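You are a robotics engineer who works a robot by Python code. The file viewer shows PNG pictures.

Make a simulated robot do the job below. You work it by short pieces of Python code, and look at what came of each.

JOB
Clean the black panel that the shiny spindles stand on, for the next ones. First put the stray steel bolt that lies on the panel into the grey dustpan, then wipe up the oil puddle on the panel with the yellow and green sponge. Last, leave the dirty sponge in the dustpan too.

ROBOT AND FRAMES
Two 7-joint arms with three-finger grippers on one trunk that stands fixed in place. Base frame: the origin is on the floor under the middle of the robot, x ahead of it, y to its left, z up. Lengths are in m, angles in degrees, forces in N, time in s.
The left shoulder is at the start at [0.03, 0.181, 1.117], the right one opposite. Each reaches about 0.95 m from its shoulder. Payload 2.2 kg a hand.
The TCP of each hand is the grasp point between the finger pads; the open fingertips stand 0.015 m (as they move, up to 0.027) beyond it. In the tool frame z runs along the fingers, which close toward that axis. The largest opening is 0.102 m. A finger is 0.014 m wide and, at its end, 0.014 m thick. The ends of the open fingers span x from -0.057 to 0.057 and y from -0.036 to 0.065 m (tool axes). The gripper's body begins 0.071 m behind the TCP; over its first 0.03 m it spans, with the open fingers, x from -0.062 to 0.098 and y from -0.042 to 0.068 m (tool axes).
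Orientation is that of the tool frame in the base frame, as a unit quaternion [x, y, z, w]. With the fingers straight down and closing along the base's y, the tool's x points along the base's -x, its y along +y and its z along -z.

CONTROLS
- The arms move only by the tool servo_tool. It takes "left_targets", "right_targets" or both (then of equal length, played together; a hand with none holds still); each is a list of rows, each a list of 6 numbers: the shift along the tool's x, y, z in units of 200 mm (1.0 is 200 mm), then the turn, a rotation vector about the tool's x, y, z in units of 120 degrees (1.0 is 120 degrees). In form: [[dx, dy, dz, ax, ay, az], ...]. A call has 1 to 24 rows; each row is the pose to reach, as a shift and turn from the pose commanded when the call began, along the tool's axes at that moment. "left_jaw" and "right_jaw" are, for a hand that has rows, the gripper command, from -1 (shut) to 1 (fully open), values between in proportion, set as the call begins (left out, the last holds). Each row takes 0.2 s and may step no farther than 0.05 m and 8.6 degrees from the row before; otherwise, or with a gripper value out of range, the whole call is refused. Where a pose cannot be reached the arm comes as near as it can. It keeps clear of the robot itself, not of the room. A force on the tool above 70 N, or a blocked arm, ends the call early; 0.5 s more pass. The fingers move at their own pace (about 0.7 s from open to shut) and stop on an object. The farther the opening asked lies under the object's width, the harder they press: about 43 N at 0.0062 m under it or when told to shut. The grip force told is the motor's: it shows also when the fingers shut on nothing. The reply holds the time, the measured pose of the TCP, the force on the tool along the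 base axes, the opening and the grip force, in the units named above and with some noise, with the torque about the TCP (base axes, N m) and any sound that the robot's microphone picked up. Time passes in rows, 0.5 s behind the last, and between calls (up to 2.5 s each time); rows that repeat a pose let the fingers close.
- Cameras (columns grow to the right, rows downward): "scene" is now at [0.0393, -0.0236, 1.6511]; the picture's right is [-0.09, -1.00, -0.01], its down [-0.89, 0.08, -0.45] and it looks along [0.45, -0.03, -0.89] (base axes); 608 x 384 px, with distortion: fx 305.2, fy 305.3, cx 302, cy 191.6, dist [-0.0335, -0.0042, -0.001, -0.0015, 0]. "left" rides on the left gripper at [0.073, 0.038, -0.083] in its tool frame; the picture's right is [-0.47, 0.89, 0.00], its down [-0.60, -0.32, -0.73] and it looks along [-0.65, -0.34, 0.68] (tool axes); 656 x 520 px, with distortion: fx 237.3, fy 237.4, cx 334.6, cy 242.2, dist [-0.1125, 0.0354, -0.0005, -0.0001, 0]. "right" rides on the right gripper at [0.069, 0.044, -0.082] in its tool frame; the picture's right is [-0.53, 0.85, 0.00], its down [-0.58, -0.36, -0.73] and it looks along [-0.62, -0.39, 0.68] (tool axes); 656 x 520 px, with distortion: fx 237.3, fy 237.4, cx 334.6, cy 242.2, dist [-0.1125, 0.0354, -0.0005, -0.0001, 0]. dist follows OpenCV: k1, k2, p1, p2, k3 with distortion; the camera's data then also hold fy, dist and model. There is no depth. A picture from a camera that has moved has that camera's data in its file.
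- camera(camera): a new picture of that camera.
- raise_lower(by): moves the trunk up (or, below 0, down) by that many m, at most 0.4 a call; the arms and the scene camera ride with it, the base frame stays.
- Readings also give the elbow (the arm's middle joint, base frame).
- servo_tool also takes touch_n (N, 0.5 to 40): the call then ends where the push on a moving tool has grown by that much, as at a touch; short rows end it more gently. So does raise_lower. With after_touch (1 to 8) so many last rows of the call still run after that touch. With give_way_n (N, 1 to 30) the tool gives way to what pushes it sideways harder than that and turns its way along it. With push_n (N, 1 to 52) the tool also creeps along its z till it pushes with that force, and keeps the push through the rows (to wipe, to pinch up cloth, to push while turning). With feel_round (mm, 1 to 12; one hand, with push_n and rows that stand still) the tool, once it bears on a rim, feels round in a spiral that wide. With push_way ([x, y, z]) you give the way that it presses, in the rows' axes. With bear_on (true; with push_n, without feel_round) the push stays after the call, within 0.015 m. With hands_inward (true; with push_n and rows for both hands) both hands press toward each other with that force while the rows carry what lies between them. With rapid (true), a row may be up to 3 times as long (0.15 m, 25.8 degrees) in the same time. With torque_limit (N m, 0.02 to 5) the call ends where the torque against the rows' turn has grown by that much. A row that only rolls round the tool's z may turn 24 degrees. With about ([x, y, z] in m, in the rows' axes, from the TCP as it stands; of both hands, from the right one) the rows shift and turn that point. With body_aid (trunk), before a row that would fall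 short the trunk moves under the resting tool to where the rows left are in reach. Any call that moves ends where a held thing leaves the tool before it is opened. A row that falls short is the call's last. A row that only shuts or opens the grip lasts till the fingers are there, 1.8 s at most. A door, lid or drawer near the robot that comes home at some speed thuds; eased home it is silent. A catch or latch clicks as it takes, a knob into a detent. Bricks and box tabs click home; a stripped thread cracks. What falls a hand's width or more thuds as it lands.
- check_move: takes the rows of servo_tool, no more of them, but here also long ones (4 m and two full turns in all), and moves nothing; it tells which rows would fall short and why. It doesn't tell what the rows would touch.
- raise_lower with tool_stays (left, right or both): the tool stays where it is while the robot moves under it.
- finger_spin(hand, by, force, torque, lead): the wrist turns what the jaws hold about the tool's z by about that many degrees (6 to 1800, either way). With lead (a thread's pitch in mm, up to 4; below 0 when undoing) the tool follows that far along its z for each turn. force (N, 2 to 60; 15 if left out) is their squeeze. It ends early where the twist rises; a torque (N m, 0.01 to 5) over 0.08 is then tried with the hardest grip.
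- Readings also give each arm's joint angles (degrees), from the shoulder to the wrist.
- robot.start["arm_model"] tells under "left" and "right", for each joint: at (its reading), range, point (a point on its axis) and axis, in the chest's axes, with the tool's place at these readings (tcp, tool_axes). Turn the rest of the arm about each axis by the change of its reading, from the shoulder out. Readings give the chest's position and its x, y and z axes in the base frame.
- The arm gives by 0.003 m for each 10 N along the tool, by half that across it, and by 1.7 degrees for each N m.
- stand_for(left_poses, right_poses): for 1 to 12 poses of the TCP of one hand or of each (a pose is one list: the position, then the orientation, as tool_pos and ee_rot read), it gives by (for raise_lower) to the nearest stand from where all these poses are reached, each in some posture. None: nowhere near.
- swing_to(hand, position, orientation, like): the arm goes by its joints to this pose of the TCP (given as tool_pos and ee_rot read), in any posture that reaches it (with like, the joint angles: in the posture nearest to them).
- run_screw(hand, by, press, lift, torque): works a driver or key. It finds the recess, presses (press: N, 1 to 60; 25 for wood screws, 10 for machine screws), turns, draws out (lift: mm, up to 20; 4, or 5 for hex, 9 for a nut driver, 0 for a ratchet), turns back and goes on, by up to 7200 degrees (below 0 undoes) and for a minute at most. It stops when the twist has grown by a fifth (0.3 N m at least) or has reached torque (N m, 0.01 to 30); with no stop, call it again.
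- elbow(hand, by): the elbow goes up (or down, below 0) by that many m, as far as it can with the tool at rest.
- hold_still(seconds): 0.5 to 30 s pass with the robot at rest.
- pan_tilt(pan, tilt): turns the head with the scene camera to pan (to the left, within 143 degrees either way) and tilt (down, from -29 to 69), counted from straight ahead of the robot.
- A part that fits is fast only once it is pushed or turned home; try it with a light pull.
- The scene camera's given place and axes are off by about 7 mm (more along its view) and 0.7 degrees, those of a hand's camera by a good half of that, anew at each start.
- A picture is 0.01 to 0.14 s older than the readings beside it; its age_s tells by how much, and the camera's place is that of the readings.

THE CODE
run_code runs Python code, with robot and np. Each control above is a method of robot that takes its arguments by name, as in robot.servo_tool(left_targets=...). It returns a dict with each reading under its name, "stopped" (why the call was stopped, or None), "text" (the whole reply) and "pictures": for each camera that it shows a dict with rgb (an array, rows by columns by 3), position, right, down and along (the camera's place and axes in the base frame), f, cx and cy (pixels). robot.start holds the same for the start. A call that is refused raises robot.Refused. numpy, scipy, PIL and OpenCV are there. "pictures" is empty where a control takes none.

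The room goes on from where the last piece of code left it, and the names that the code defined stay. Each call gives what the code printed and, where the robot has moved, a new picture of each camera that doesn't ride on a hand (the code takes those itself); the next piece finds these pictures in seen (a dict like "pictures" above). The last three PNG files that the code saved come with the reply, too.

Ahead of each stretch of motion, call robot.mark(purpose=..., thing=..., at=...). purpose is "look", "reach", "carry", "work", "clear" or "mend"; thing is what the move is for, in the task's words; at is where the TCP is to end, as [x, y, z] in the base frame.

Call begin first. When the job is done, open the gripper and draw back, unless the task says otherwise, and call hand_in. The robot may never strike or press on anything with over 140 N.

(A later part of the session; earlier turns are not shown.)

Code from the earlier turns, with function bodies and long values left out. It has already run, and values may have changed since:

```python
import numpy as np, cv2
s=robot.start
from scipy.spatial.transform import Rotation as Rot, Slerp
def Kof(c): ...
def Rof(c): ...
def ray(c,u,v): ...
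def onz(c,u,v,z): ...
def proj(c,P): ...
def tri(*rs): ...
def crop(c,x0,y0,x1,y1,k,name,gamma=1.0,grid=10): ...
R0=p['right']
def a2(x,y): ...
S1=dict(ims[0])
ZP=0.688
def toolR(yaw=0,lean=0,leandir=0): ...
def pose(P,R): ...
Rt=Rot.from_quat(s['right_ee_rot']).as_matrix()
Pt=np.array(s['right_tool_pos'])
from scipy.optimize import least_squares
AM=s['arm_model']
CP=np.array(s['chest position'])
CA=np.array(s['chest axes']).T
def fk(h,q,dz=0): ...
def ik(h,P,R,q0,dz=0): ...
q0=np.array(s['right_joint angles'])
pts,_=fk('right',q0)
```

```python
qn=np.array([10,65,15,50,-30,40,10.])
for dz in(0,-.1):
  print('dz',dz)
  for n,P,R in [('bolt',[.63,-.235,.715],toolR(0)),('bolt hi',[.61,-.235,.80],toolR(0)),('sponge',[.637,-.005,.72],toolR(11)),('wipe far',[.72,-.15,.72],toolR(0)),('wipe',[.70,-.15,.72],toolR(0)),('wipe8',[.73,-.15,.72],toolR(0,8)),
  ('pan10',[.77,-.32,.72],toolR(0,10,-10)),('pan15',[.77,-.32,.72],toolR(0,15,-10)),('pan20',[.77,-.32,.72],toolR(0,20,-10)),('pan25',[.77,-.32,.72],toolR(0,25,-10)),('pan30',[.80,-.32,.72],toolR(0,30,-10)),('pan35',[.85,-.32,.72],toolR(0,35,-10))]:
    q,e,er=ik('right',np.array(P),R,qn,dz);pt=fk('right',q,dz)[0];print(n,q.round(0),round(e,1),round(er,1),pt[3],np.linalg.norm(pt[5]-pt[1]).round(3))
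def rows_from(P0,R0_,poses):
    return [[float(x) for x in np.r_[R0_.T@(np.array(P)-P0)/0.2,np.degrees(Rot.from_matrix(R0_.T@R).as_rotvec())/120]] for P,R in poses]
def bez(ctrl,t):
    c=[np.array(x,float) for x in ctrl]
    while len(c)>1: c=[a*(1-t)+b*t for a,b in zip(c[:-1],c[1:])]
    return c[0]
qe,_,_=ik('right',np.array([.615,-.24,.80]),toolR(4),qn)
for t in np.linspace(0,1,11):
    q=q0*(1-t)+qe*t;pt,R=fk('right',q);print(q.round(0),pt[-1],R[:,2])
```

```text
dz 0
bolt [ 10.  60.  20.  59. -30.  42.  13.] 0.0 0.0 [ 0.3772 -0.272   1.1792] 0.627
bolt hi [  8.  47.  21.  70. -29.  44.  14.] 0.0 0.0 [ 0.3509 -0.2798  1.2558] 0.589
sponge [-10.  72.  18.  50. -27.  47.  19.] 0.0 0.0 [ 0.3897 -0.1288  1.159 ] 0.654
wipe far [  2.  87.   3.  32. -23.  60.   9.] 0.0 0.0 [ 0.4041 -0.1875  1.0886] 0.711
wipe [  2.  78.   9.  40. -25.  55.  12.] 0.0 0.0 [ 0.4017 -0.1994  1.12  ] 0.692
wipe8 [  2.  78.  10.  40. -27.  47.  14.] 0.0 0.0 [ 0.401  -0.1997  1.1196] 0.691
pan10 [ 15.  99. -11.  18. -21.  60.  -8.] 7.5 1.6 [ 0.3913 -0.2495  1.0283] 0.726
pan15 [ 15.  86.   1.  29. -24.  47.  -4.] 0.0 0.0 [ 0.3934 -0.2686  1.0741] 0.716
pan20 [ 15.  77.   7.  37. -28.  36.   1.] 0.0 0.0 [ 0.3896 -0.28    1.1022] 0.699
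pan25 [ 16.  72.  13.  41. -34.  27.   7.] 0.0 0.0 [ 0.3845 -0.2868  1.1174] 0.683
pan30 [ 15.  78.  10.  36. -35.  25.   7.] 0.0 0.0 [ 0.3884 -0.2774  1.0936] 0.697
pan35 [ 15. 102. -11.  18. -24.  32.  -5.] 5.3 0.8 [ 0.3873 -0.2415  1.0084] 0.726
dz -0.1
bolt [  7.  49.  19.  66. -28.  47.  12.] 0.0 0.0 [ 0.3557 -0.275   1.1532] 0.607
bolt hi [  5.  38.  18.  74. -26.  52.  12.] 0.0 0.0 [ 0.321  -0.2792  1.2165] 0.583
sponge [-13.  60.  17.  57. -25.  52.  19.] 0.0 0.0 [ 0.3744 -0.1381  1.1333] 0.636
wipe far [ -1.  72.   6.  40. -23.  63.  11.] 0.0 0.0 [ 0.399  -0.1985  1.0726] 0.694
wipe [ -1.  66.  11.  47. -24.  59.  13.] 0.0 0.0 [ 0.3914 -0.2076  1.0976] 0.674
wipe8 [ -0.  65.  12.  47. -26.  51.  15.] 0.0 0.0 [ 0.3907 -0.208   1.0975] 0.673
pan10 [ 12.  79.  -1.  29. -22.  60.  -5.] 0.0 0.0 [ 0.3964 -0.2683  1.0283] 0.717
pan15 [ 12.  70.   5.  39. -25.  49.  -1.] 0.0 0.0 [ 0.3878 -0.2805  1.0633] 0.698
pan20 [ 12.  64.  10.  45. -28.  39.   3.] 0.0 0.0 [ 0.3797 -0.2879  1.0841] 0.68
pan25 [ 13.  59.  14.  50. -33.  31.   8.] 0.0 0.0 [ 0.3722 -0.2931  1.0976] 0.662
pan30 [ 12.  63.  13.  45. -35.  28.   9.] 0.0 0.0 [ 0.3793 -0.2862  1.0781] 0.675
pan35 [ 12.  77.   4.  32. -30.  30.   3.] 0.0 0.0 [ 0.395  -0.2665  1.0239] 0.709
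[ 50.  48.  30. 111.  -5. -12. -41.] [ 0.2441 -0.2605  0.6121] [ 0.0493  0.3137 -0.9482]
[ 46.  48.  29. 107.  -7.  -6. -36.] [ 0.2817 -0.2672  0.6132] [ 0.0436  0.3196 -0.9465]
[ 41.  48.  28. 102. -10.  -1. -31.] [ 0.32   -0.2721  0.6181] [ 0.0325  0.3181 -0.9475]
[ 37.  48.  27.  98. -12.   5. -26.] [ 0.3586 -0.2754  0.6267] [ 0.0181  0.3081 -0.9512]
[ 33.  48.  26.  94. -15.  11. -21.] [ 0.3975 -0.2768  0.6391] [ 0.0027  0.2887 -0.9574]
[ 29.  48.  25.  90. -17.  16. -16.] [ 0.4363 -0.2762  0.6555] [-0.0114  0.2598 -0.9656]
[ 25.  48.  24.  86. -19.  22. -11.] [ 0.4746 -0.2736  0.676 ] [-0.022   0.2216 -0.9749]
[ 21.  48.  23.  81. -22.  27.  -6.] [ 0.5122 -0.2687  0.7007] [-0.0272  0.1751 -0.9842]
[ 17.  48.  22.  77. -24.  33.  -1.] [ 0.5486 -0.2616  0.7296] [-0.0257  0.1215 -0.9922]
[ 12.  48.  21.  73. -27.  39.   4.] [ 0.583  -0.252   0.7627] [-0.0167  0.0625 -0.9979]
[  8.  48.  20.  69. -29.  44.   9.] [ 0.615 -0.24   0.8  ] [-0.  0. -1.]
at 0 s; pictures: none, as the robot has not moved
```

```python
def ease(t,a=0.25):
    # trapezoid speed profile
    v=1/(1-a)
    return v*t*t/(2*a) if t<a else (1-v*(1-t)**2/(2*a) if t>1-a else v*(t-a/2))
def curve(ctrl,Ra,Rb,n,a=0.25,r0=0,r1=1):
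    ts=np.linspace(0,1,400);pp=np.array([bez(ctrl,t) for t in ts]);L=np.r_[0,np.cumsum(np.linalg.norm(np.diff(pp,axis=0),axis=1))]
    sl=Slerp([0,1],Rot.from_matrix([Ra,Rb]));out=[]
    for i in range(1,n+1):
        e=min(1,ease(i/n,a));t=np.interp(e*L[-1],L,ts)
        out.append((bez(ctrl,t),sl(np.clip((e-r0)/(r1-r0),0,1)).as_matrix()))
    return out
def sim(path,q,dz=0,pr=True):
    for P,R in path:
        q,e,er=ik('right',np.array(P),R,q,dz)
        if pr: print(np.array(P),q.round(0),round(e,1),round(er,1))
    return q
Pc=np.array(s['right_tool_pos']);Rc=Rot.from_quat(s['right_ee_rot']).as_matrix()
path=curve([Pc,[.33,-.28,.78],[.52,-.25,.86],[.635,-.237,.785]],Rc,toolR(4),16,r0=0.1)
sim(path,q0)
r=robot.check_move(right_targets=rows_from(Pc,Rc,path));print(r['text'])
more=[([.64,-.237,.715],toolR(4)),([.66,-.25,.80],toolR(4,8)),([.84,-.33,.73],toolR(0,38,-10)),([.70,-.2,.84],toolR(0,15)),([.637,-.005,.72],toolR(11)),([.70,-.15,.72],toolR(0)),([.70,-.2,.82],toolR(0,10)),([.77,-.32,.73],toolR(0,16,-10))]
r=robot.check_move(right_targets=rows_from(Pc,Rc,path+more));print(r['text'])
```

```text
[ 0.2467 -0.2657  0.6129] [ 50.  48.  29. 111.  -8. -10. -38.] 0.0 0.0
[ 0.2537 -0.2667  0.6261] [ 49.  46.  29. 112.  -8.  -9. -37.] 0.0 0.0
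[ 0.2666 -0.268   0.6475] [ 46.  43.  27. 114. -10.  -7. -33.] 0.0 0.0
[ 0.2868 -0.269   0.6761] [ 42.  40.  25. 117.   2.  -5. -41.] 0.0 0.0
[ 0.3129 -0.2692  0.7064] [ 37.  45.   7. 128.  28.  -5. -62.] 0.0 0.0
[ 0.3419 -0.2683  0.734 ] [  32.   50.   -9.  135.   87.   -4. -117.] 0.0 0.0
[ 0.3735 -0.2664  0.7583] [  27.   48.  -11.  133.  129.   -8. -155.] 0.0 0.0
[ 0.4076 -0.2636  0.779 ] [  23.   47.  -13.  130.  142.  -13. -165.] 0.0 0.0
[ 0.4439 -0.26    0.7954] [  19.   48.  -14.  125.  147.  -19. -168.] 0.0 0.0
[ 0.4819 -0.2557  0.807 ] [  15.   50.  -16.  120.  149.  -25. -168.] 0.0 0.0
[ 0.5212 -0.251   0.8127] [  13.   54.  -17.  113.  150.  -30. -169.] 0.0 0.0
[ 0.5608 -0.246   0.8116] [  11.   59.  -18.  105.  151.  -35. -169.] 0.0 0.0
[ 0.5947 -0.2418  0.8042] [   9.   64.  -19.   97.  151.  -39. -170.] 0.0 0.0
[ 0.6177 -0.239   0.7948] [   9.   68.  -20.   91.  151.  -42. -170.] 0.0 0.0
[ 0.6308 -0.2375  0.7877] [   8.   70.  -20.   87.  151.  -44. -171.] 0.0 0.0
[ 0.635 -0.237  0.785] [   8.   71.  -20.   86.  151.  -44. -171.] 0.0 0.0
every row is in reach
every row is in reach
at 0 s; pictures: scene
```

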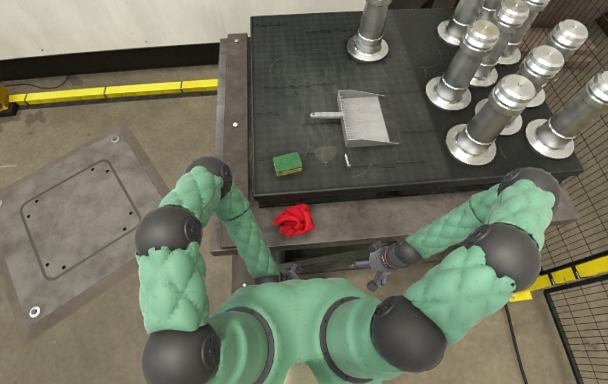

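```python
def wristpath(ctrl,qa,qb,n,Ra,Rb,a=0.25):
    base=curve(ctrl,Ra,Rb,n,a);out=[];qs=[]
    off=np.array(ctrl[0])-fk('right',qa)[0][-1]
    for i,(P,_) in enumerate(base):
        e=min(1,ease((i+1)/n,a));qq=qa*(1-e)+qb*e
        qq[4]=qa[4]+(qb[4]-qa[4])*e**2
        def f(x):
            q=np.r_[x,qq[4:]];return np.r_[(fk('right',q)[0][-1]+off*(1-e)-P)*1000,(x[2]-qq[2])*.1]
        x=least_squares(f,qq[:4]).x;q=np.r_[x,qq[4:]];qs.append(q)
        out.append((P,Rot.from_matrix(fk('right',q)[1]).as_matrix()))
    out[-1]=(out[-1][0],Rb)
    return out,qs
G=np.array([.632,-.237,.785]);RG=toolR(4)
qe,_,_=ik('right',G,RG,np.array([8,47,21,70,-29,44,9.]))
path,qs=wristpath([Pc,[.35,-.28,.75],[.51,-.25,.85],G],q0,qe,16,Rc,RG)
pr=(Pc,Rc)
for (P,R),q in zip(path,qs):
    print(P,R[:,2],q.round(0),np.linalg.norm(P-pr[0]).round(3),np.degrees(Rot.from_matrix(R@pr[1].T).magnitude()).round(1),fk('right',q)[0][3]);pr=(P,R)
sim(path,q0)
r=robot.check_move(right_targets=rows_from(Pc,Rc,path+more));print(r['text'])
```

```text
[ 0.2473 -0.2657  0.6123] [ 0.0477  0.3149 -0.9479] [ 49.  47.  30. 111.  -5. -11. -40.] 0.005 0.6 [ 0.2437 -0.4603  1.1558]
[ 0.2561 -0.2667  0.6237] [ 0.0435  0.3178 -0.9472] [ 48.  45.  30. 112.  -5. -10. -39.] 0.014 0.3 [ 0.2475 -0.4556  1.1695]
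[ 0.2714 -0.268   0.6423] [ 0.0376  0.3208 -0.9464] [ 45.  42.  29. 112.  -5.  -7. -36.] 0.024 0.5 [ 0.2528 -0.447   1.1915]
[ 0.2939 -0.2691  0.6675] [ 0.0315  0.3215 -0.9464] [ 41.  39.  29. 113.  -6.  -2. -33.] 0.034 0.7 [ 0.2584 -0.4338  1.2198]
[ 0.3212 -0.2692  0.6947] [ 0.027   0.3177 -0.9478] [ 37.  35.  28. 113.  -6.   2. -29.] 0.039 1.0 [ 0.2625 -0.4179  1.2483]
[ 0.3501 -0.2682  0.7201] [ 0.0241  0.309  -0.9507] [ 33.  33.  27. 111.  -8.   7. -25.] 0.039 1.2 [ 0.2654 -0.4019  1.2717]
[ 0.3808 -0.2663  0.7434] [ 0.0219  0.2955 -0.9551] [ 29.  31.  26. 109.  -9.  12. -21.] 0.039 1.5 [ 0.2684 -0.3864  1.2897]
[ 0.4132 -0.2635  0.764 ] [ 0.0196  0.2767 -0.9608] [ 25.  30.  25. 106. -11.  17. -16.] 0.039 1.7 [ 0.273  -0.3716  1.3019]
[ 0.4474 -0.2599  0.7815] [ 0.0168  0.2515 -0.9677] [ 22.  31.  24. 102. -13.  22. -12.] 0.039 1.9 [ 0.2802 -0.3573  1.3081]
[ 0.4833 -0.2556  0.7949] [ 0.0135  0.2191 -0.9756] [ 18.  32.  23.  96. -15.  26.  -8.] 0.039 2.2 [ 0.291  -0.3432  1.3081]
[ 0.5206 -0.2508  0.8032] [ 0.0099  0.1783 -0.9839] [ 15.  35.  22.  90. -18.  31.  -4.] 0.039 2.5 [ 0.3055 -0.3285  1.3012]
[ 0.5587 -0.2459  0.805 ] [ 0.0063  0.1285 -0.9917] [ 12.  40.  21.  83. -21.  36.  -0.] 0.039 2.9 [ 0.3235 -0.3125  1.2867]
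[ 0.5918 -0.2417  0.8003] [ 0.0032  0.0771 -0.997 ] [ 10.  45.  20.  75. -24.  40.   3.] 0.034 3.0 [ 0.3411 -0.2972  1.267 ]
[ 0.6146 -0.2389  0.7931] [ 0.0012  0.0358 -0.9994] [  9.  49.  19.  69. -26.  43.   6.] 0.024 2.4 [ 0.354  -0.2853  1.2487]
[ 0.6277 -0.2375  0.7872] [ 0.0003  0.0092 -1.    ] [  8.  51.  19.  65. -28.  45.   7.] 0.014 1.6 [ 0.3615 -0.2777  1.236 ]
[ 0.632 -0.237  0.785] [ 0.  0. -1.] [  8.  52.  19.  64. -28.  46.   8.] 0.005 0.5 [ 0.3639 -0.2751  1.2314]
[ 0.2473 -0.2657  0.6123] [ 50.  47.  30. 110.  -5. -11. -41.] 0.0 0.0
[ 0.2561 -0.2667  0.6237] [ 48.  46.  29. 111.  -5.  -9. -39.] 0.0 0.0
[ 0.2714 -0.268   0.6423] [ 46.  44.  28. 113.  -6.  -6. -37.] 0.0 0.0
[ 0.2939 -0.2691  0.6675] [ 42.  41.  25. 114.  -6.  -3. -33.] 0.0 0.0
[ 0.3212 -0.2692  0.6947] [ 38.  37.  25. 114.  -7.   2. -29.] 0.0 0.0
[ 0.3501 -0.2682  0.7201] [ 34.  35.  23. 113.  -8.   7. -25.] 0.0 0.0
[ 0.3808 -0.2663  0.7434] [ 30.  33.  21. 111.  -9.  11. -21.] 0.0 0.0
[ 0.4132 -0.2635  0.764 ] [ 26.  33.  20. 109. -11.  16. -16.] 0.0 0.0
[ 0.4474 -0.2599  0.7815] [ 22.  34.  18. 105. -13.  21. -12.] 0.0 0.0
[ 0.4833 -0.2556  0.7949] [ 18.  36.  16. 100. -16.  25.  -8.] 0.0 0.0
[ 0.5206 -0.2508  0.8032] [ 15.  39.  14.  95. -19.  30.  -4.] 0.0 0.0
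[ 0.5587 -0.2459  0.805 ] [ 13.  44.  12.  88. -22.  35.   0.] 0.0 0.0
[ 0.5918 -0.2417  0.8003] [ 10.  49.  10.  81. -25.  39.   4.] 0.0 0.0
[ 0.6146 -0.2389  0.7931] [  9.  53.   9.  76. -27.  42.   7.] 0.0 0.0
[ 0.6277 -0.2375  0.7872] [  8.  56.   8.  73. -29.  44.   8.] 0.0 0.0
[ 0.632 -0.237  0.785] [  8.  57.   8.  71. -29.  44.   9.] 0.0 0.0
every row is in reach
at 0 s; pictures: scene
```

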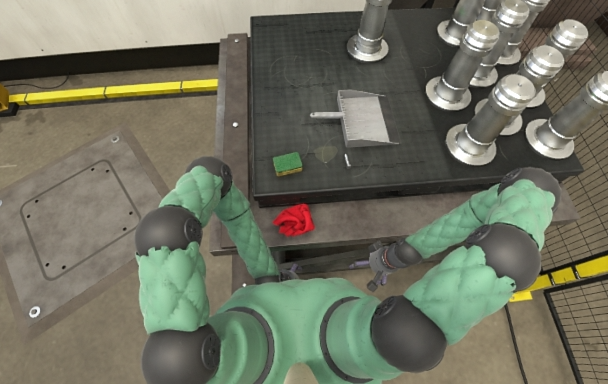

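```python
def jaw(w): return float(np.clip(w/0.051-1,-1,1))
last=None
def show(r):
    print('stopped',r['stopped'])
    for k in('clock','right_tool_pos','right_ee_rot','right_ft_force','right_moment','right_grip_width','right_grip_force','right_joint angles','chest position'):
        if k in r: print(' ',k,r[k])
    for k in r:
        if k not in s and k!='pictures': print('  *',k,r[k])
def go(path,**kw):
    global Pc,Rc,last
    r=robot.servo_tool(right_targets=rows_from(Pc,Rc,path),**kw)
    if r['stopped'] or 'push_n' in kw:
        Pc=np.array(r['right_tool_pos']);Rc=Rot.from_quat(r['right_ee_rot']).as_matrix()
    else: Pc,Rc=np.array(path[-1][0],float),path[-1][1]
    last=r;show(r);return r
def snap(cam,n=3):
    ims=[robot.camera(camera=cam)['pictures'][cam] for i in range(n)]
    c=dict(ims[-1]);c['rgb']=np.mean([i['rgb'] for i in ims],0).astype(np.uint8)
    for k in('position','right','down','along'): c[k]=np.mean([i[k] for i in ims],0)
    return c
robot.mark(purpose='reach',thing='stray steel bolt',at=[float(x) for x in G])
r=go(path,right_jaw=jaw(0.042))
print(r['text'])
R1=snap('right');crop(R1,0,0,656,520,2,'r.png',0.9,40)
```

```text
stopped stopped in row 5 (left hand): the arm was blocked (arm near the robot's body); the commanded pose is now the measured one
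  clock 1.5
  right_tool_pos [0.2803, -0.2731, 0.6533]
  right_ee_rot [0.032, 0.986, 0.162, 0.011]
  right_ft_force [0.2, 0.1, 0.7]
  right_moment [-0.02, -0.02, 0.0]
  right_grip_width 0.0396
  right_grip_force 0.1
  right_joint angles [43.5, 40.8, 28.8, 113.2, 1.4, -5.8, -41.7]
  chest position [0.0021, -0.0126, 1.117]
  * right joints allow a turn about the tool's z of [360.0, -290.0]
  * stops so far 1
  * stopped in row 5 (left hand) the arm was blocked (arm near the robot's body); the commanded pose is now the measured one
clock: 1.5
left_tool_pos: [0.2136, -0.0169, 0.5734]
left_ee_rot: [-0.122, 0.979, -0.164, 0.021]
left_ft_force: [-0.2, 0.1, -0.1]
left_moment: [-0.01, 0.0, -0.02]
left_grip_width: 0.1
left_grip_force: 0.1
left_joint angles: [0.7, 74.1, 36.4, 106.7, 1.3, -41.9, 11.6]
left_elbow: [0.3732, 0.1689, 1.0688]
right_tool_pos: [0.2803, -0.2731, 0.6533]
right_ee_rot: [0.032, 0.986, 0.162, 0.011]
right_ft_force: [0.2, 0.1, 0.7]
right_moment: [-0.02, -0.02, 0.0]
right_grip_width: 0.0396
right_grip_force: 0.1
right_joint angles: [43.5, 40.8, 28.8, 113.2, 1.4, -5.8, -41.7]
right_elbow: [0.2568, -0.4421, 1.2058]
right joints allow a turn about the tool's z of: [360.0, -290.0]
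trunk travel left (down, up): [-0.201, 0.339]
chest position: [0.0021, -0.0126, 1.117]
chest axes: [[1.0, 0.0, -0.0019], [0.0, 0.9999, 0.0109], [0.0019, -0.0109, 0.9999]]
head pan, tilt: [-5.0, 63.1]
stops so far: 1
stopped in row 5 (left hand): the arm was blocked (arm near the robot's body); the commanded pose is now the measured one
at 2 s; pictures: scene, r.png
```

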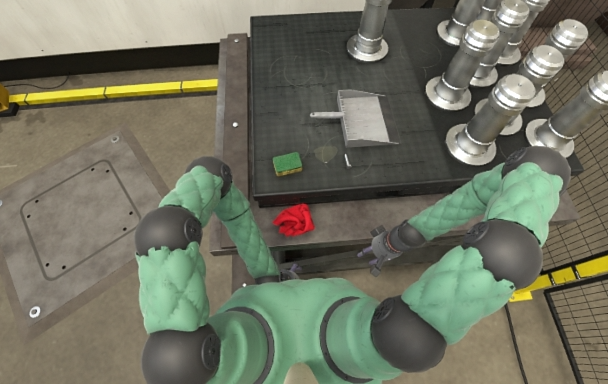

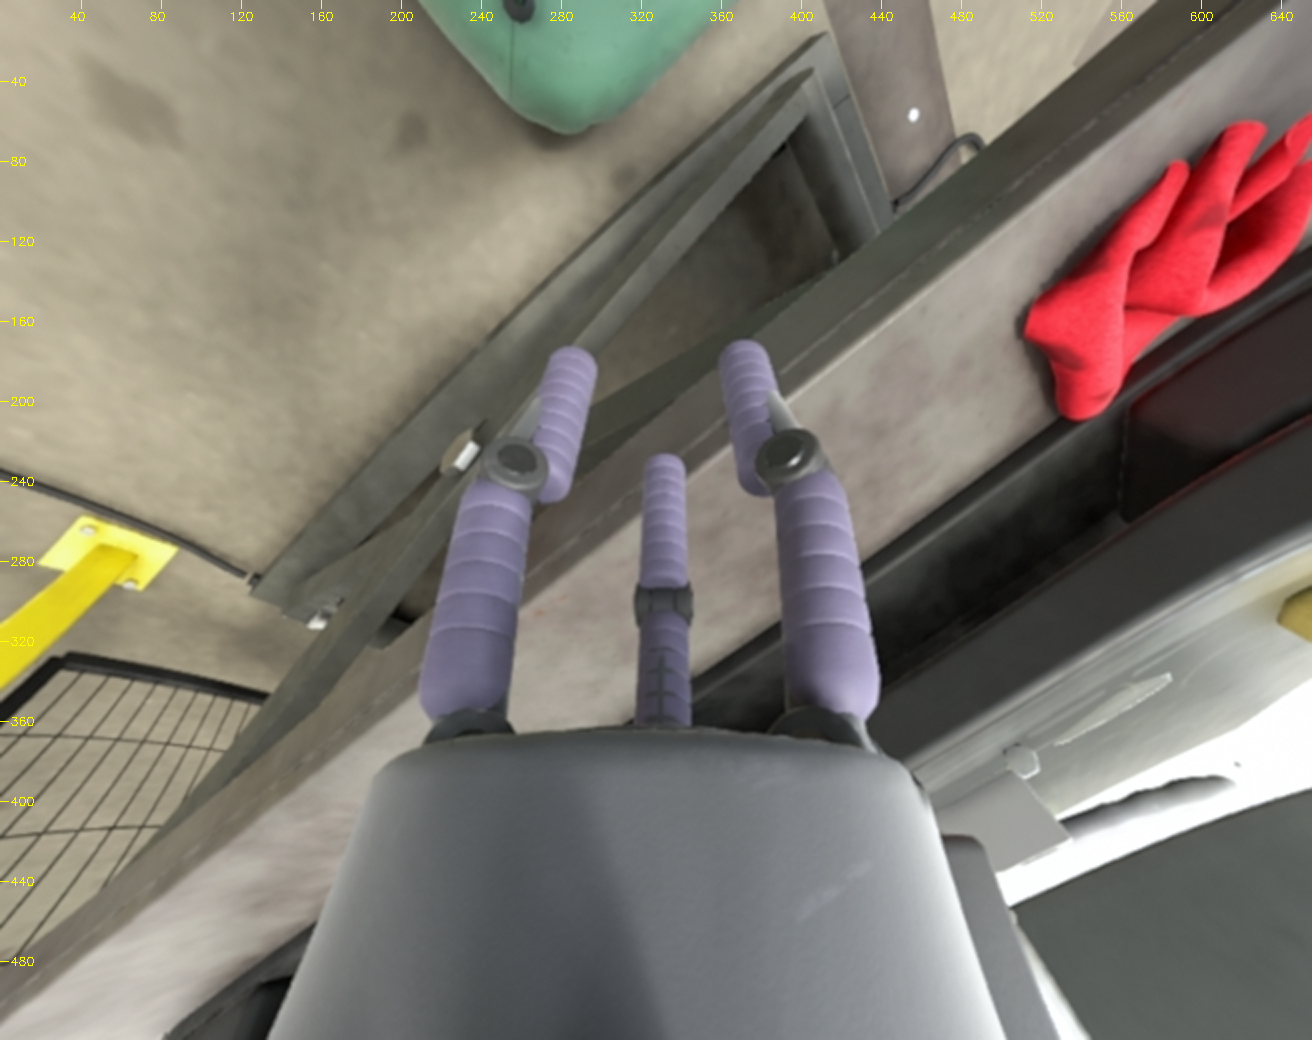

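```python
L1=snap('left');crop(L1,0,0,656,520,2,'l.png',0.8,40)
PL=np.array(last['left_tool_pos']);RL=Rot.from_quat(last['left_ee_rot']).as_matrix()
for d in([0,0,0],[.01,0,0],[-.01,0,0],[-.03,0,0],[0,.02,0],[0,-.02,0],[0,0,.02],[0,0,-.02],[.04,0,.02],[.04,.04,.04],[.04,.1,.04]):
    print(d,robot.check_move(left_targets=rows_from(PL,RL,[(PL+d,RL)]))['text'])
```

```text
[0, 0, 0] every row is in reach
[0.01, 0, 0] every row is in reach
[-0.01, 0, 0] left hand would fall short: row 1 (row 1: the arm would meet the robot's body; short by 0.01 m and 0.0 degrees; the last pose is in reach with the trunk moved by 0.05 m; with body_aid the robot looks for a place from which the rows are in reach)
[-0.03, 0, 0] left hand would fall short: row 1 (row 1: the arm would meet the robot's body; short by 0.03 m and 0.0 degrees; the last pose is in reach with the trunk moved by 0.1 m; with body_aid the robot looks for a place from which the rows are in reach)
[0, 0.02, 0] every row is in reach
[0, -0.02, 0] left hand would fall short: row 1 (row 1: the arm would meet the robot's body; short by 0.018 m and 0.0 degrees; the last pose is in reach with the trunk moved by 0.05 m; with body_aid the robot looks for a place from which the rows are in reach)
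[0, 0, 0.02] left hand would fall short: row 1 (row 1: the arm would meet the robot's body; short by 0.018 m and 0.0 degrees; the last pose is in reach with the trunk moved by 0.05 m; with body_aid the robot looks for a place from which the rows are in reach)
[0, 0, -0.02] every row is in reach
[0.04, 0, 0.02] every row is in reach
[0.04, 0.04, 0.04] every row is in reach
[0.04, 0.1, 0.04] every row is in reach
at 2 s; pictures: scene, l.png
```

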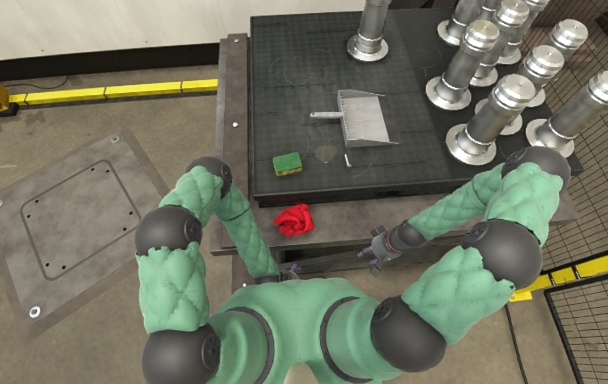

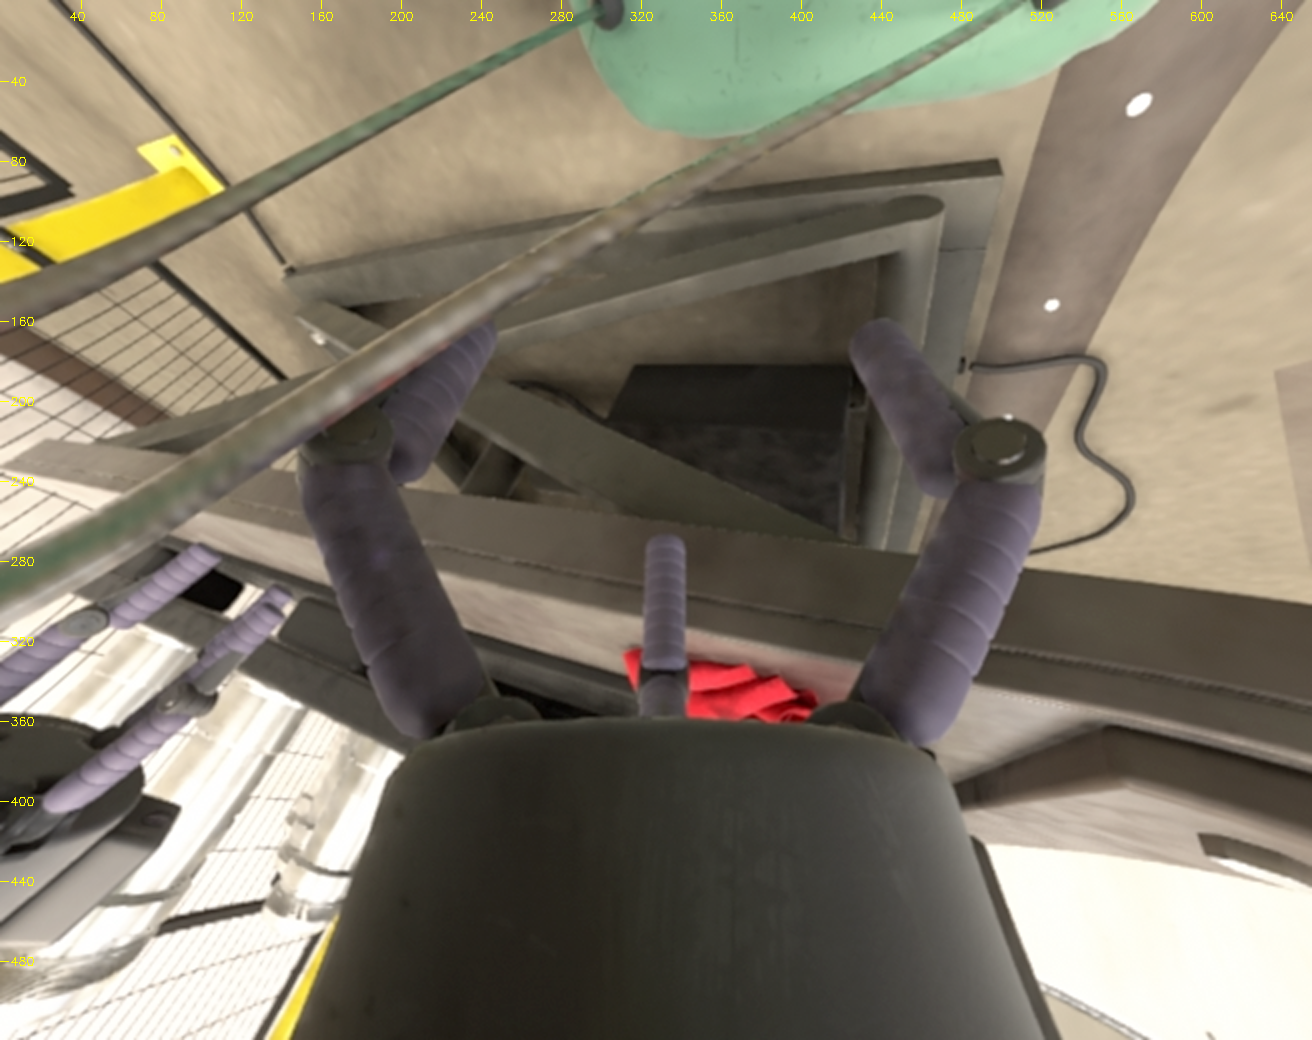

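```python
q1=np.array(last['right_joint angles'])
path,qs=wristpath([Pc,[.37,-.275,.75],[.52,-.25,.84],G],q1,qe,15,Pc is None or Rc,RG)
pr=(Pc,Rc)
for (P,R),q in zip(path,qs):
    print(P,R[:,2],q.round(0),np.linalg.norm(P-pr[0]).round(3),np.degrees(Rot.from_matrix(R@pr[1].T).magnitude()).round(1));pr=(P,R)
dL=np.array([.03,.05,0])
lp=curve([PL,PL+dL],RL,RL,6);lp=lp+[lp[-1]]*(len(path)-6)
print(robot.check_move(left_targets=rows_from(PL,RL,lp),right_targets=rows_from(Pc,Rc,path))['text'])
for d in([-.025,0,0],[0,-.03,0],[0,0,.03],[0,.03,0],[0,0,-.03]):
    print(d,robot.check_move(left_targets=rows_from(PL,RL,[(PL+dL,RL),(PL+dL+d,RL)]))['text'])
print(onz(S1,525/2.5,630/2.5,.565),onz(S1,525/2.5,630/2.5,.53))
```

```text
[ 0.2836 -0.2732  0.6568] [ 0.0361  0.3079 -0.9507] [ 43.  40.  29. 113.   1.  -5. -41.] 0.005 0.7
[ 0.2935 -0.2732  0.667 ] [ 0.0361  0.3107 -0.9498] [ 42.  39.  28. 113.   1.  -3. -39.] 0.014 0.3
[ 0.3106 -0.2728  0.6835] [ 0.0365  0.3145 -0.9486] [ 39.  37.  28. 113.   1.  -0. -36.] 0.024 0.3
[ 0.3355 -0.2717  0.7052] [ 0.0375  0.3176 -0.9475] [ 36.  34.  27. 112.   0.   4. -32.] 0.033 0.2
[ 0.3636 -0.2696  0.727 ] [ 0.0379  0.3175 -0.9475] [ 32.  32.  26. 111.  -1.   8. -28.] 0.036 0.3
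[ 0.3931 -0.2668  0.7469] [ 0.0365  0.3127 -0.9492] [ 29.  31.  25. 108.  -3.  13. -23.] 0.036 0.8
[ 0.424  -0.2635  0.7646] [ 0.0327  0.3015 -0.9529] [ 25.  31.  24. 105.  -5.  18. -19.] 0.036 1.2
[ 0.4561 -0.2596  0.7796] [ 0.0269  0.2823 -0.9589] [ 22.  32.  23. 100.  -7.  22. -15.] 0.036 1.7
[ 0.4895 -0.2554  0.7914] [ 0.0197  0.2532 -0.9672] [ 19.  33.  22.  95. -11.  27. -10.] 0.036 2.2
[ 0.524  -0.2508  0.7991] [ 0.0124  0.2124 -0.9771] [ 16.  36.  21.  89. -14.  31.  -6.] 0.036 2.7
[ 0.5592 -0.2462  0.8017] [ 0.006   0.1589 -0.9873] [ 13.  40.  21.  82. -18.  36.  -1.] 0.036 3.3
[ 0.5918 -0.2419  0.7985] [ 0.0019  0.0973 -0.9953] [ 11.  45.  20.  75. -22.  40.   3.] 0.033 3.6
[ 0.6146 -0.2391  0.7923] [ 0.0003  0.0457 -0.999 ] [  9.  49.  19.  69. -26.  43.   6.] 0.024 3.0
[ 0.6277 -0.2375  0.787 ] [-0.      0.0118 -0.9999] [  9.  51.  19.  65. -28.  45.   7.] 0.014 1.9
[ 0.632 -0.237  0.785] [ 0.  0. -1.] [  8.  52.  19.  64. -28.  46.   8.] 0.005 0.7
every row is in reach
[-0.025, 0, 0] every row is in reach
[0, -0.03, 0] every row is in reach
[0, 0, 0.03] every row is in reach
[0, 0.03, 0] every row is in reach
[0, 0, -0.03] every row is in reach
[0.3715 0.2953 0.565 ] [0.3822 0.3055 0.53  ]
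at 2 s; pictures: scene
```

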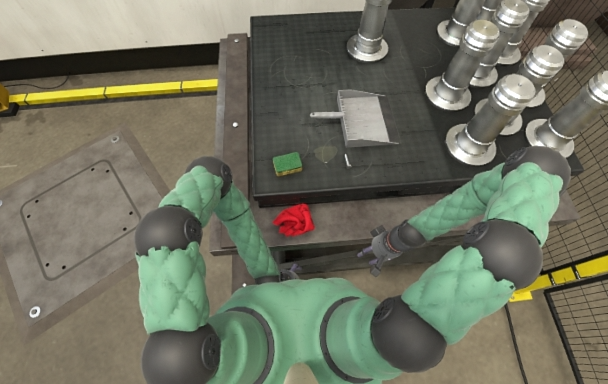

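```python
robot.mark(purpose='reach',thing='stray steel bolt',at=[float(x) for x in G])
r=go(path,left_targets=rows_from(PL,RL,lp))
print(r['left_tool_pos'],r['left_ft_force'])
R2=snap('right');crop(R2,0,0,656,520,2,'r.png',0.9,40)
```

```text
stopped None
  clock 6.9
  right_tool_pos [0.6318, -0.2331, 0.7859]
  right_ee_rot [-0.035, 0.999, -0.004, -0.001]
  right_ft_force [0.3, 0.4, -0.5]
  right_moment [-0.03, -0.03, 0.0]
  right_grip_width 0.0396
  right_grip_force 0.0
  right_joint angles [6.8, 46.8, 30.4, 56.6, -29.0, 47.4, 9.2]
  chest position [0.0032, -0.0122, 1.1165]
  * left joints allow a turn about the tool's z of [170.0, -170.0]
  * right joints allow a turn about the tool's z of [170.0, -180.0]
  * stops so far 1
[0.2432, 0.0323, 0.5746] [-0.5, -0.2, 0.0]
at 7 s; pictures: scene, r.png
```

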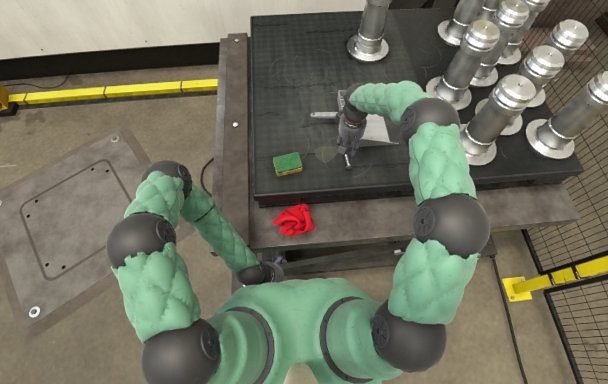

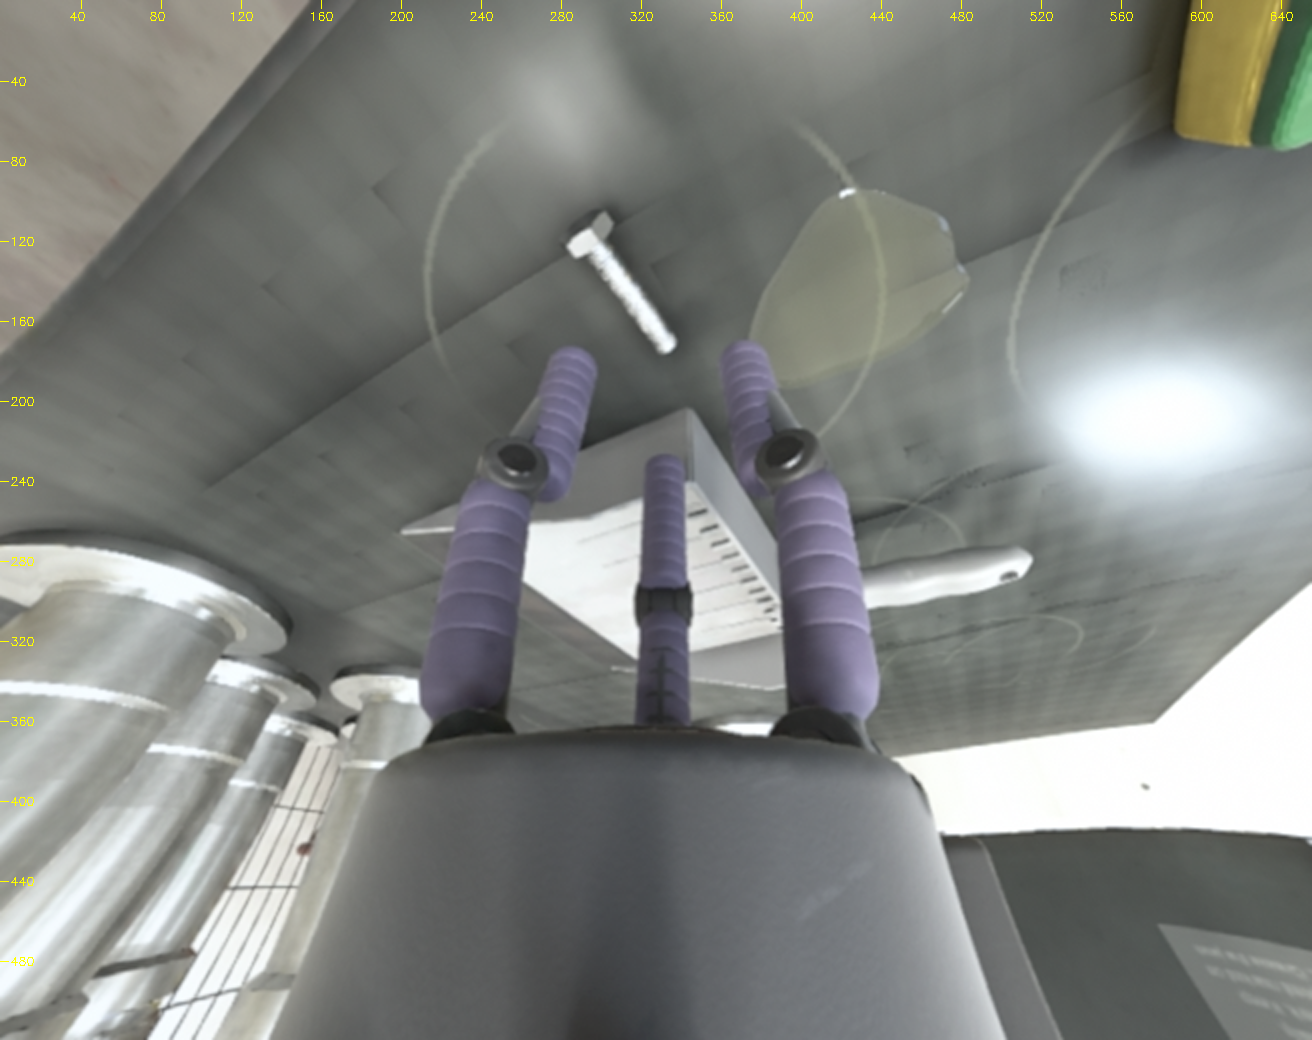

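```python
crop(R2,260,90,400,250,8,'r.png',1.0,10)
crop(R1,480,300,656,440,7,'a.png',1.0,10)
print(R2['position'],R1['position'])
print('head',tri(ray(R2,294,116),ray(R0,540,417.5),ray(R1,511,380)))
print('pan top corner',tri(ray(R2,345,240),ray(R0,568,457),ray(R1,536,418)))
for z in(.684,.688,.692):
    print(z,'head',onz(R2,294,116,z+.0075),'tip',onz(R2,333.5,173,z+.004),'pan corner',onz(R2,344,203.5,z))
```

```text
[ 0.5592 -0.1926  0.868 ] [ 0.2099 -0.2522  0.7438]
head (array([ 0.5948, -0.2438,  0.6977]), [0.0012679866593283537, 0.0007725213252504023, 0.0017832698253095803])
pan top corner (array([ 0.684 , -0.2491,  0.7362]), [0.0025430367467068294, 0.0006901538905537677, 0.003023052780639566])
0.684 head [ 0.5962 -0.2471  0.6915] tip [ 0.6521 -0.2453  0.688 ] pan corner [ 0.6883 -0.2534  0.684 ]
0.688 head [ 0.5954 -0.2458  0.6955] tip [ 0.65   -0.2442  0.692 ] pan corner [ 0.6855 -0.2521  0.688 ]
0.692 head [ 0.5946 -0.2446  0.6995] tip [ 0.6479 -0.243   0.696 ] pan corner [ 0.6827 -0.2507  0.692 ]
at 7 s; pictures: r.png, a.png
```

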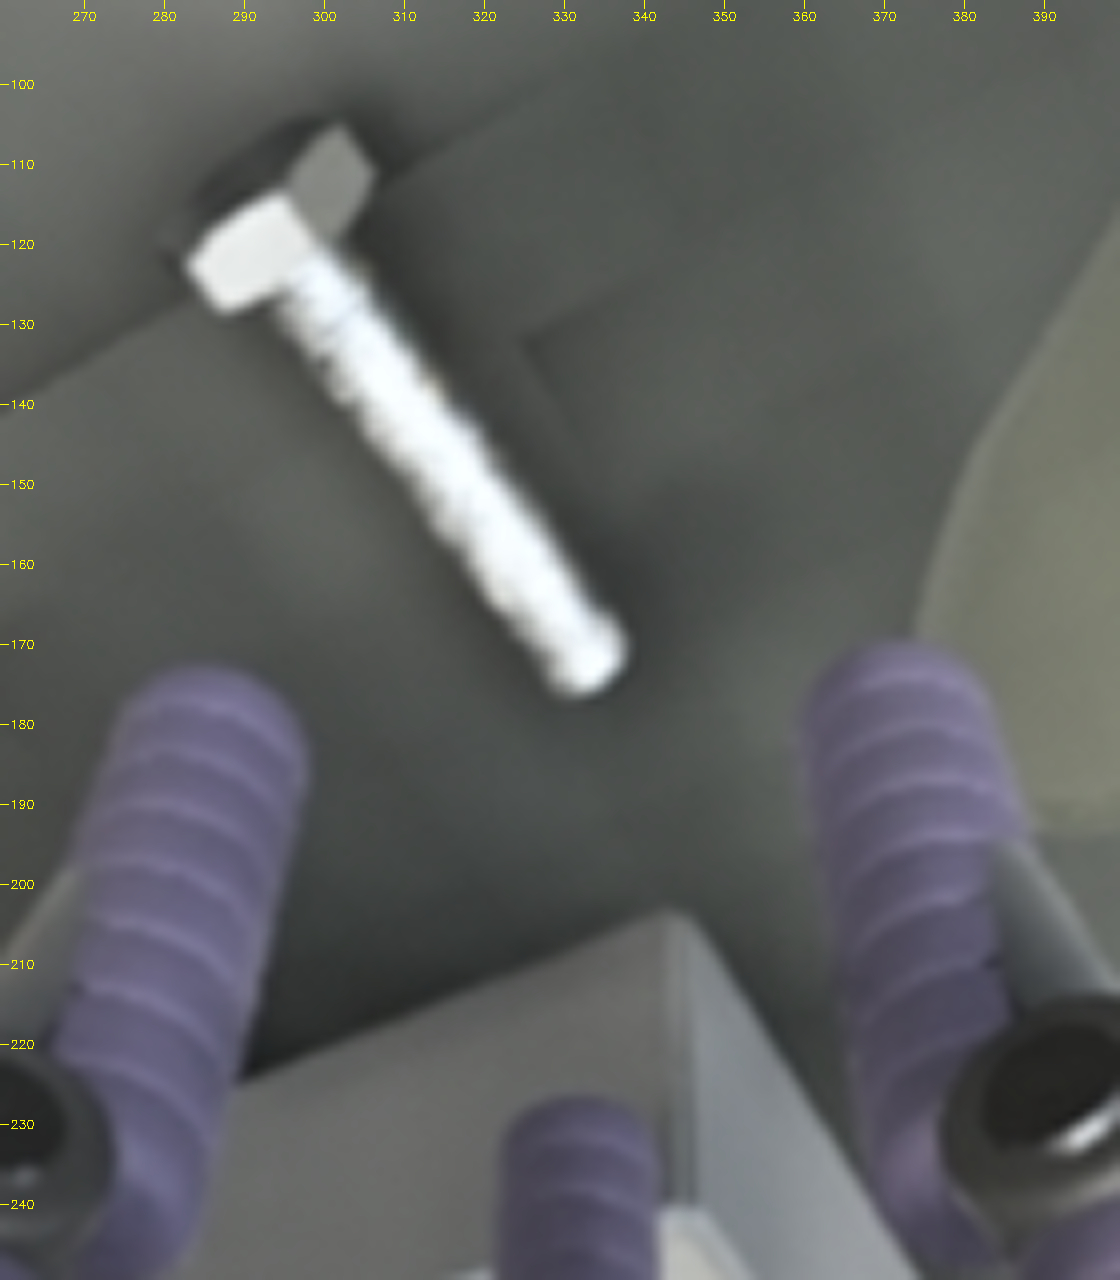

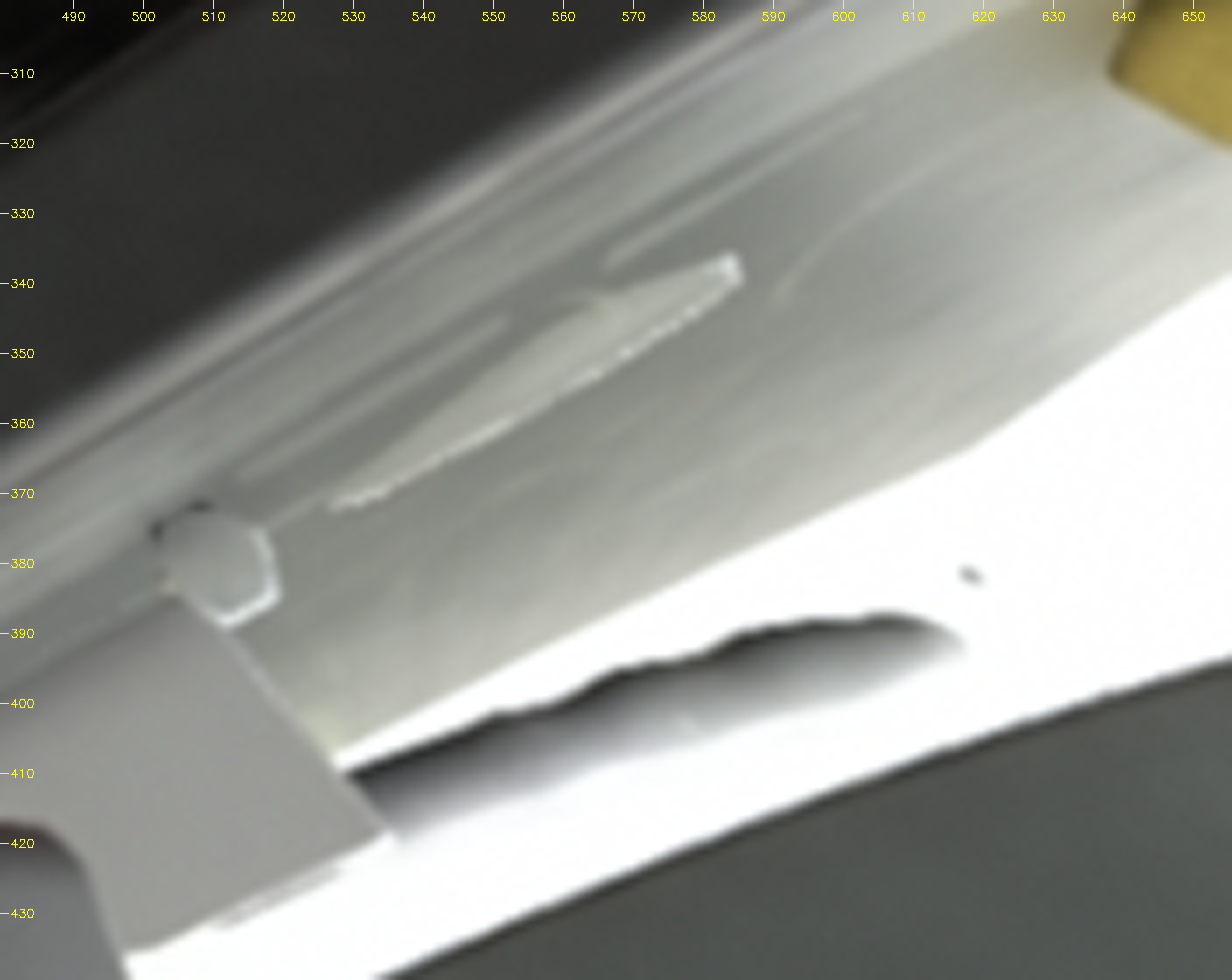

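```python
crop(R0,190,140,480,300,5,'a.png',1.0,10)
def camtool(c,P,R): 
    d=dict(c);d['position']=R.T@(c['position']-P)
    for k in('right','down','along'): d[k]=R.T@c[k]
    return d
CT=camtool(R0,Pt,Rt);print(CT['position'],CT['along'])
CT2=camtool(R2,np.array(last['right_tool_pos']),Rot.from_quat(last['right_ee_rot']).as_matrix());print(CT2['position'],CT2['along'])
def tips(w,z): 
    r_=w/2+.007;return np.array([[r_*np.cos(a),r_*np.sin(a),z] for a in np.radians([-30,90,210])])
print(proj(CT,tips(.0996,.009)));print(proj(CT,tips(.0396,.020)))
```

```text
[ 0.0684  0.0424 -0.0836] [-0.6176 -0.3904  0.6827]
[ 0.0698  0.0448 -0.0823] [-0.6177 -0.39    0.683 ]
[[223.7927 173.3907]
 [446.3852 165.6405]
 [338.8557 279.9511]]
[[289.7289 185.1372]
 [380.6679 182.1286]
 [337.416  238.34  ]]
at 7 s; pictures: a.png
```

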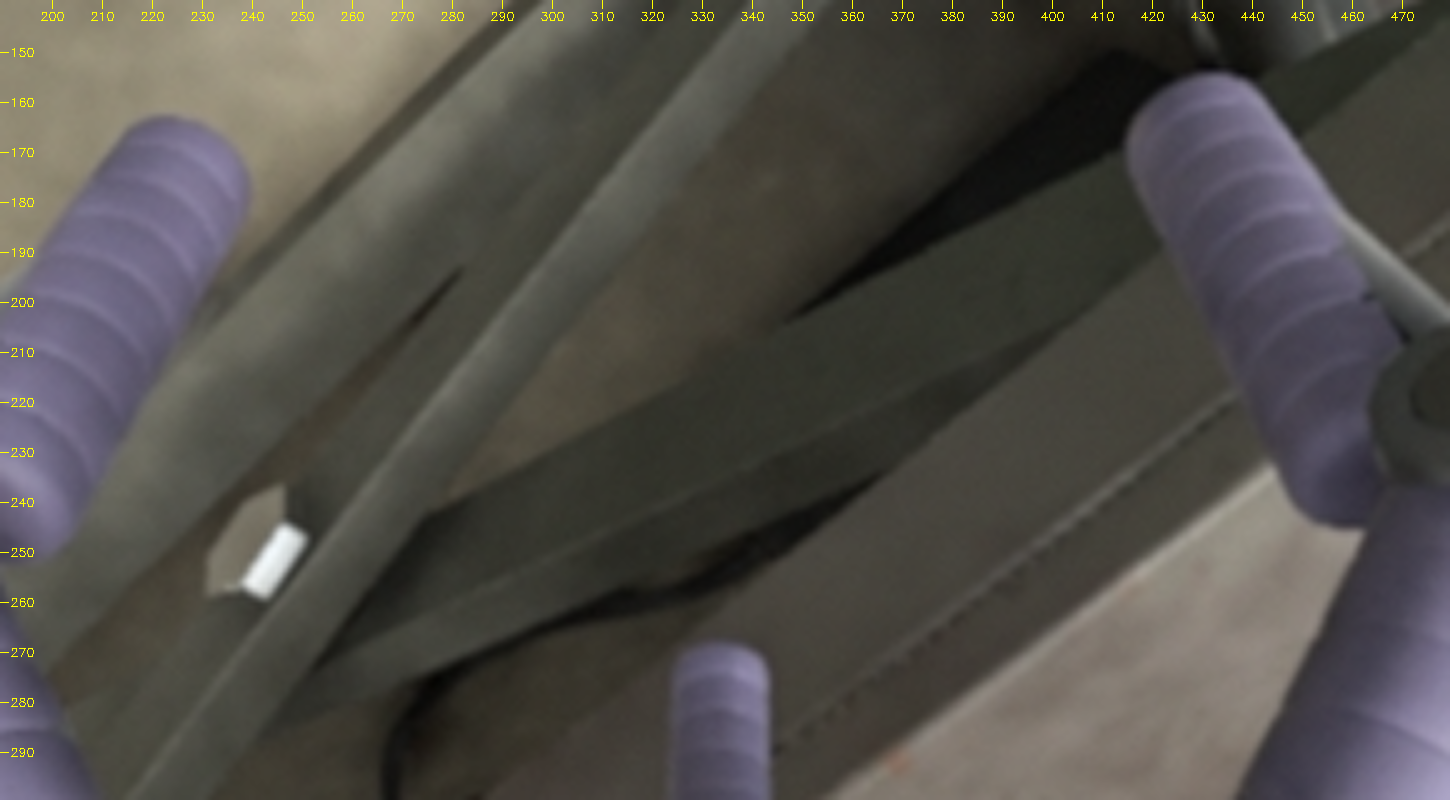

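```python
CT['position']=np.array([.069,.044,-.082])
obs=np.array([(223,178.5),(430.5,170),(333.5,277.5),(285,185.5),(371.5,182),(331.7,236)])
def adj(c,x):
    d=dict(c);Rm=Rof(c);d['position']=c['position']+Rm@x[:3]/1000
    Rn=Rm@Rot.from_rotvec(np.radians(x[3:6])).as_matrix();d['right'],d['down'],d['along']=Rn.T;return d
def f(x):
    c=adj(CT,x);pp=proj(c,np.r_[tips(.0996,x[6]/1000),tips(.0396,x[7]/1000)])
    return np.r_[(pp-obs).ravel()/1.0,x[:3]/4,x[3:6]/.4,(x[6]-9)/1.5,(x[7]-20)/1.5]
rr=least_squares(f,np.r_[np.zeros(6),9,20]);XC=rr.x;print(XC,rr.fun)
A0,A1,A2=[adj(c,XC) for c in(R0,R1,R2)]
print('head face',tri(ray(A2,292.5,114),ray(A0,540,417.5),ray(A1,510.5,379.5)))
print('pan top corner',tri(ray(A2,345,240),ray(A0,568,457),ray(A1,536,418)))
print('pud L',tri(ray(A2,483,139),ray(A1,585.5,338)))
print('handle end',tri(ray(A2,515,281),ray(A1,617,393)))
for z in(.684,.688,.692):
    print(z,'head',onz(A2,294.5,116.7,z+.0065),'tip',onz(A2,334,173.5,z+.004),'pan corner',onz(A2,344,203.5,z))
print('shank',np.linalg.norm(onz(A2,310,150,.694)-onz(A2,319.5,143.5,.694)),'head',np.linalg.norm(onz(A2,283,122.5,.696)-onz(A2,302,105,.696)))
```

```text
[ 2.8029  2.2972 -7.7428 -0.173  -0.0015  0.1704  8.4643 21.515 ] [-0.2025 -0.7058  0.7329 -0.3895  0.0115  0.3476  0.6432  0.445  -1.0235
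  0.7639 -0.1761 -0.177   0.7007  0.5743 -1.9357 -0.4326 -0.0037  0.426
 -0.3572  1.01  ]
head face (array([ 0.5914, -0.2417,  0.7063]), [0.0013057691466798168, 0.0018038842580079385, 0.0006029423406052668])
pan top corner (array([ 0.6817, -0.2472,  0.7451]), [0.00022676417144537538, 0.001961489983564699, 0.0017423464357187314])
pud L (array([ 0.6749, -0.1225,  0.6981]), [0.00018259480877827296, 0.0001825948087781733])
handle end (array([ 0.8035, -0.1231,  0.7537]), [0.0013622715756021872, 0.0013622715756021727])
0.684 head [ 0.5968 -0.245   0.6905] tip [ 0.6548 -0.2429  0.688 ] pan corner [ 0.6918 -0.2515  0.684 ]
0.688 head [ 0.596  -0.2438  0.6945] tip [ 0.6527 -0.2418  0.692 ] pan corner [ 0.689  -0.2502  0.688 ]
0.692 head [ 0.5951 -0.2426  0.6985] tip [ 0.6506 -0.2406  0.696 ] pan corner [ 0.6862 -0.2489  0.692 ]
shank 0.009538603413490849 head 0.019285319454411632
at 7 s; pictures: none, as the robot has not moved
```

```python
def meas(n=6):
    rs=[robot.camera(camera='right') for i in range(n)]
    if 'right_tool_pos' in rs[0]:
        return np.mean([r['right_tool_pos'] for r in rs],0),Rot.from_quat([r['right_ee_rot'] for r in rs]).mean().as_matrix()
    c=[r['pictures']['right'] for r in rs]
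    Rm=Rot.from_matrix([Rof(x)@Rof(CT).T for x in c]).mean().as_matrix()
    return np.mean([x['position'] for x in c],0)-Rm@CT['position'],Rm
Pm,Rm=meas();print(Pm,Rm)
Pc,Rc=Pm,Rm
GB=np.array([.623,-.246,.736]);RB=toolR(2)
robot.mark(purpose='reach',thing='stray steel bolt',at=[.623,-.246,.72])
r=go(curve([Pc,GB+[0,0,.02],GB],Rc,RB,5))
R3=snap('right');crop(R3,200,100,480,320,5,'r.png',0.9,10)
```

```text
[ 0.631  -0.2323  0.7862] [[-0.9975 -0.0713 -0.0023]
 [-0.0713  0.9974 -0.0085]
 [ 0.0029 -0.0084 -1.    ]]
stopped None
  clock 8.3
  right_tool_pos [0.6235, -0.2471, 0.7368]
  right_ee_rot [-0.018, 1.0, 0.003, 0.0]
  right_ft_force [0.5, 0.1, 0.8]
  right_moment [0.04, -0.01, 0.04]
  right_grip_width 0.0396
  right_grip_force 0.0
  right_joint angles [10.1, 50.8, 31.4, 54.7, -29.9, 43.3, 9.9]
  chest position [0.0033, -0.0123, 1.1165]
  * right joints allow a turn about the tool's z of [170.0, -180.0]
  * stops so far 1
at 8 s; pictures: scene, r.png
```

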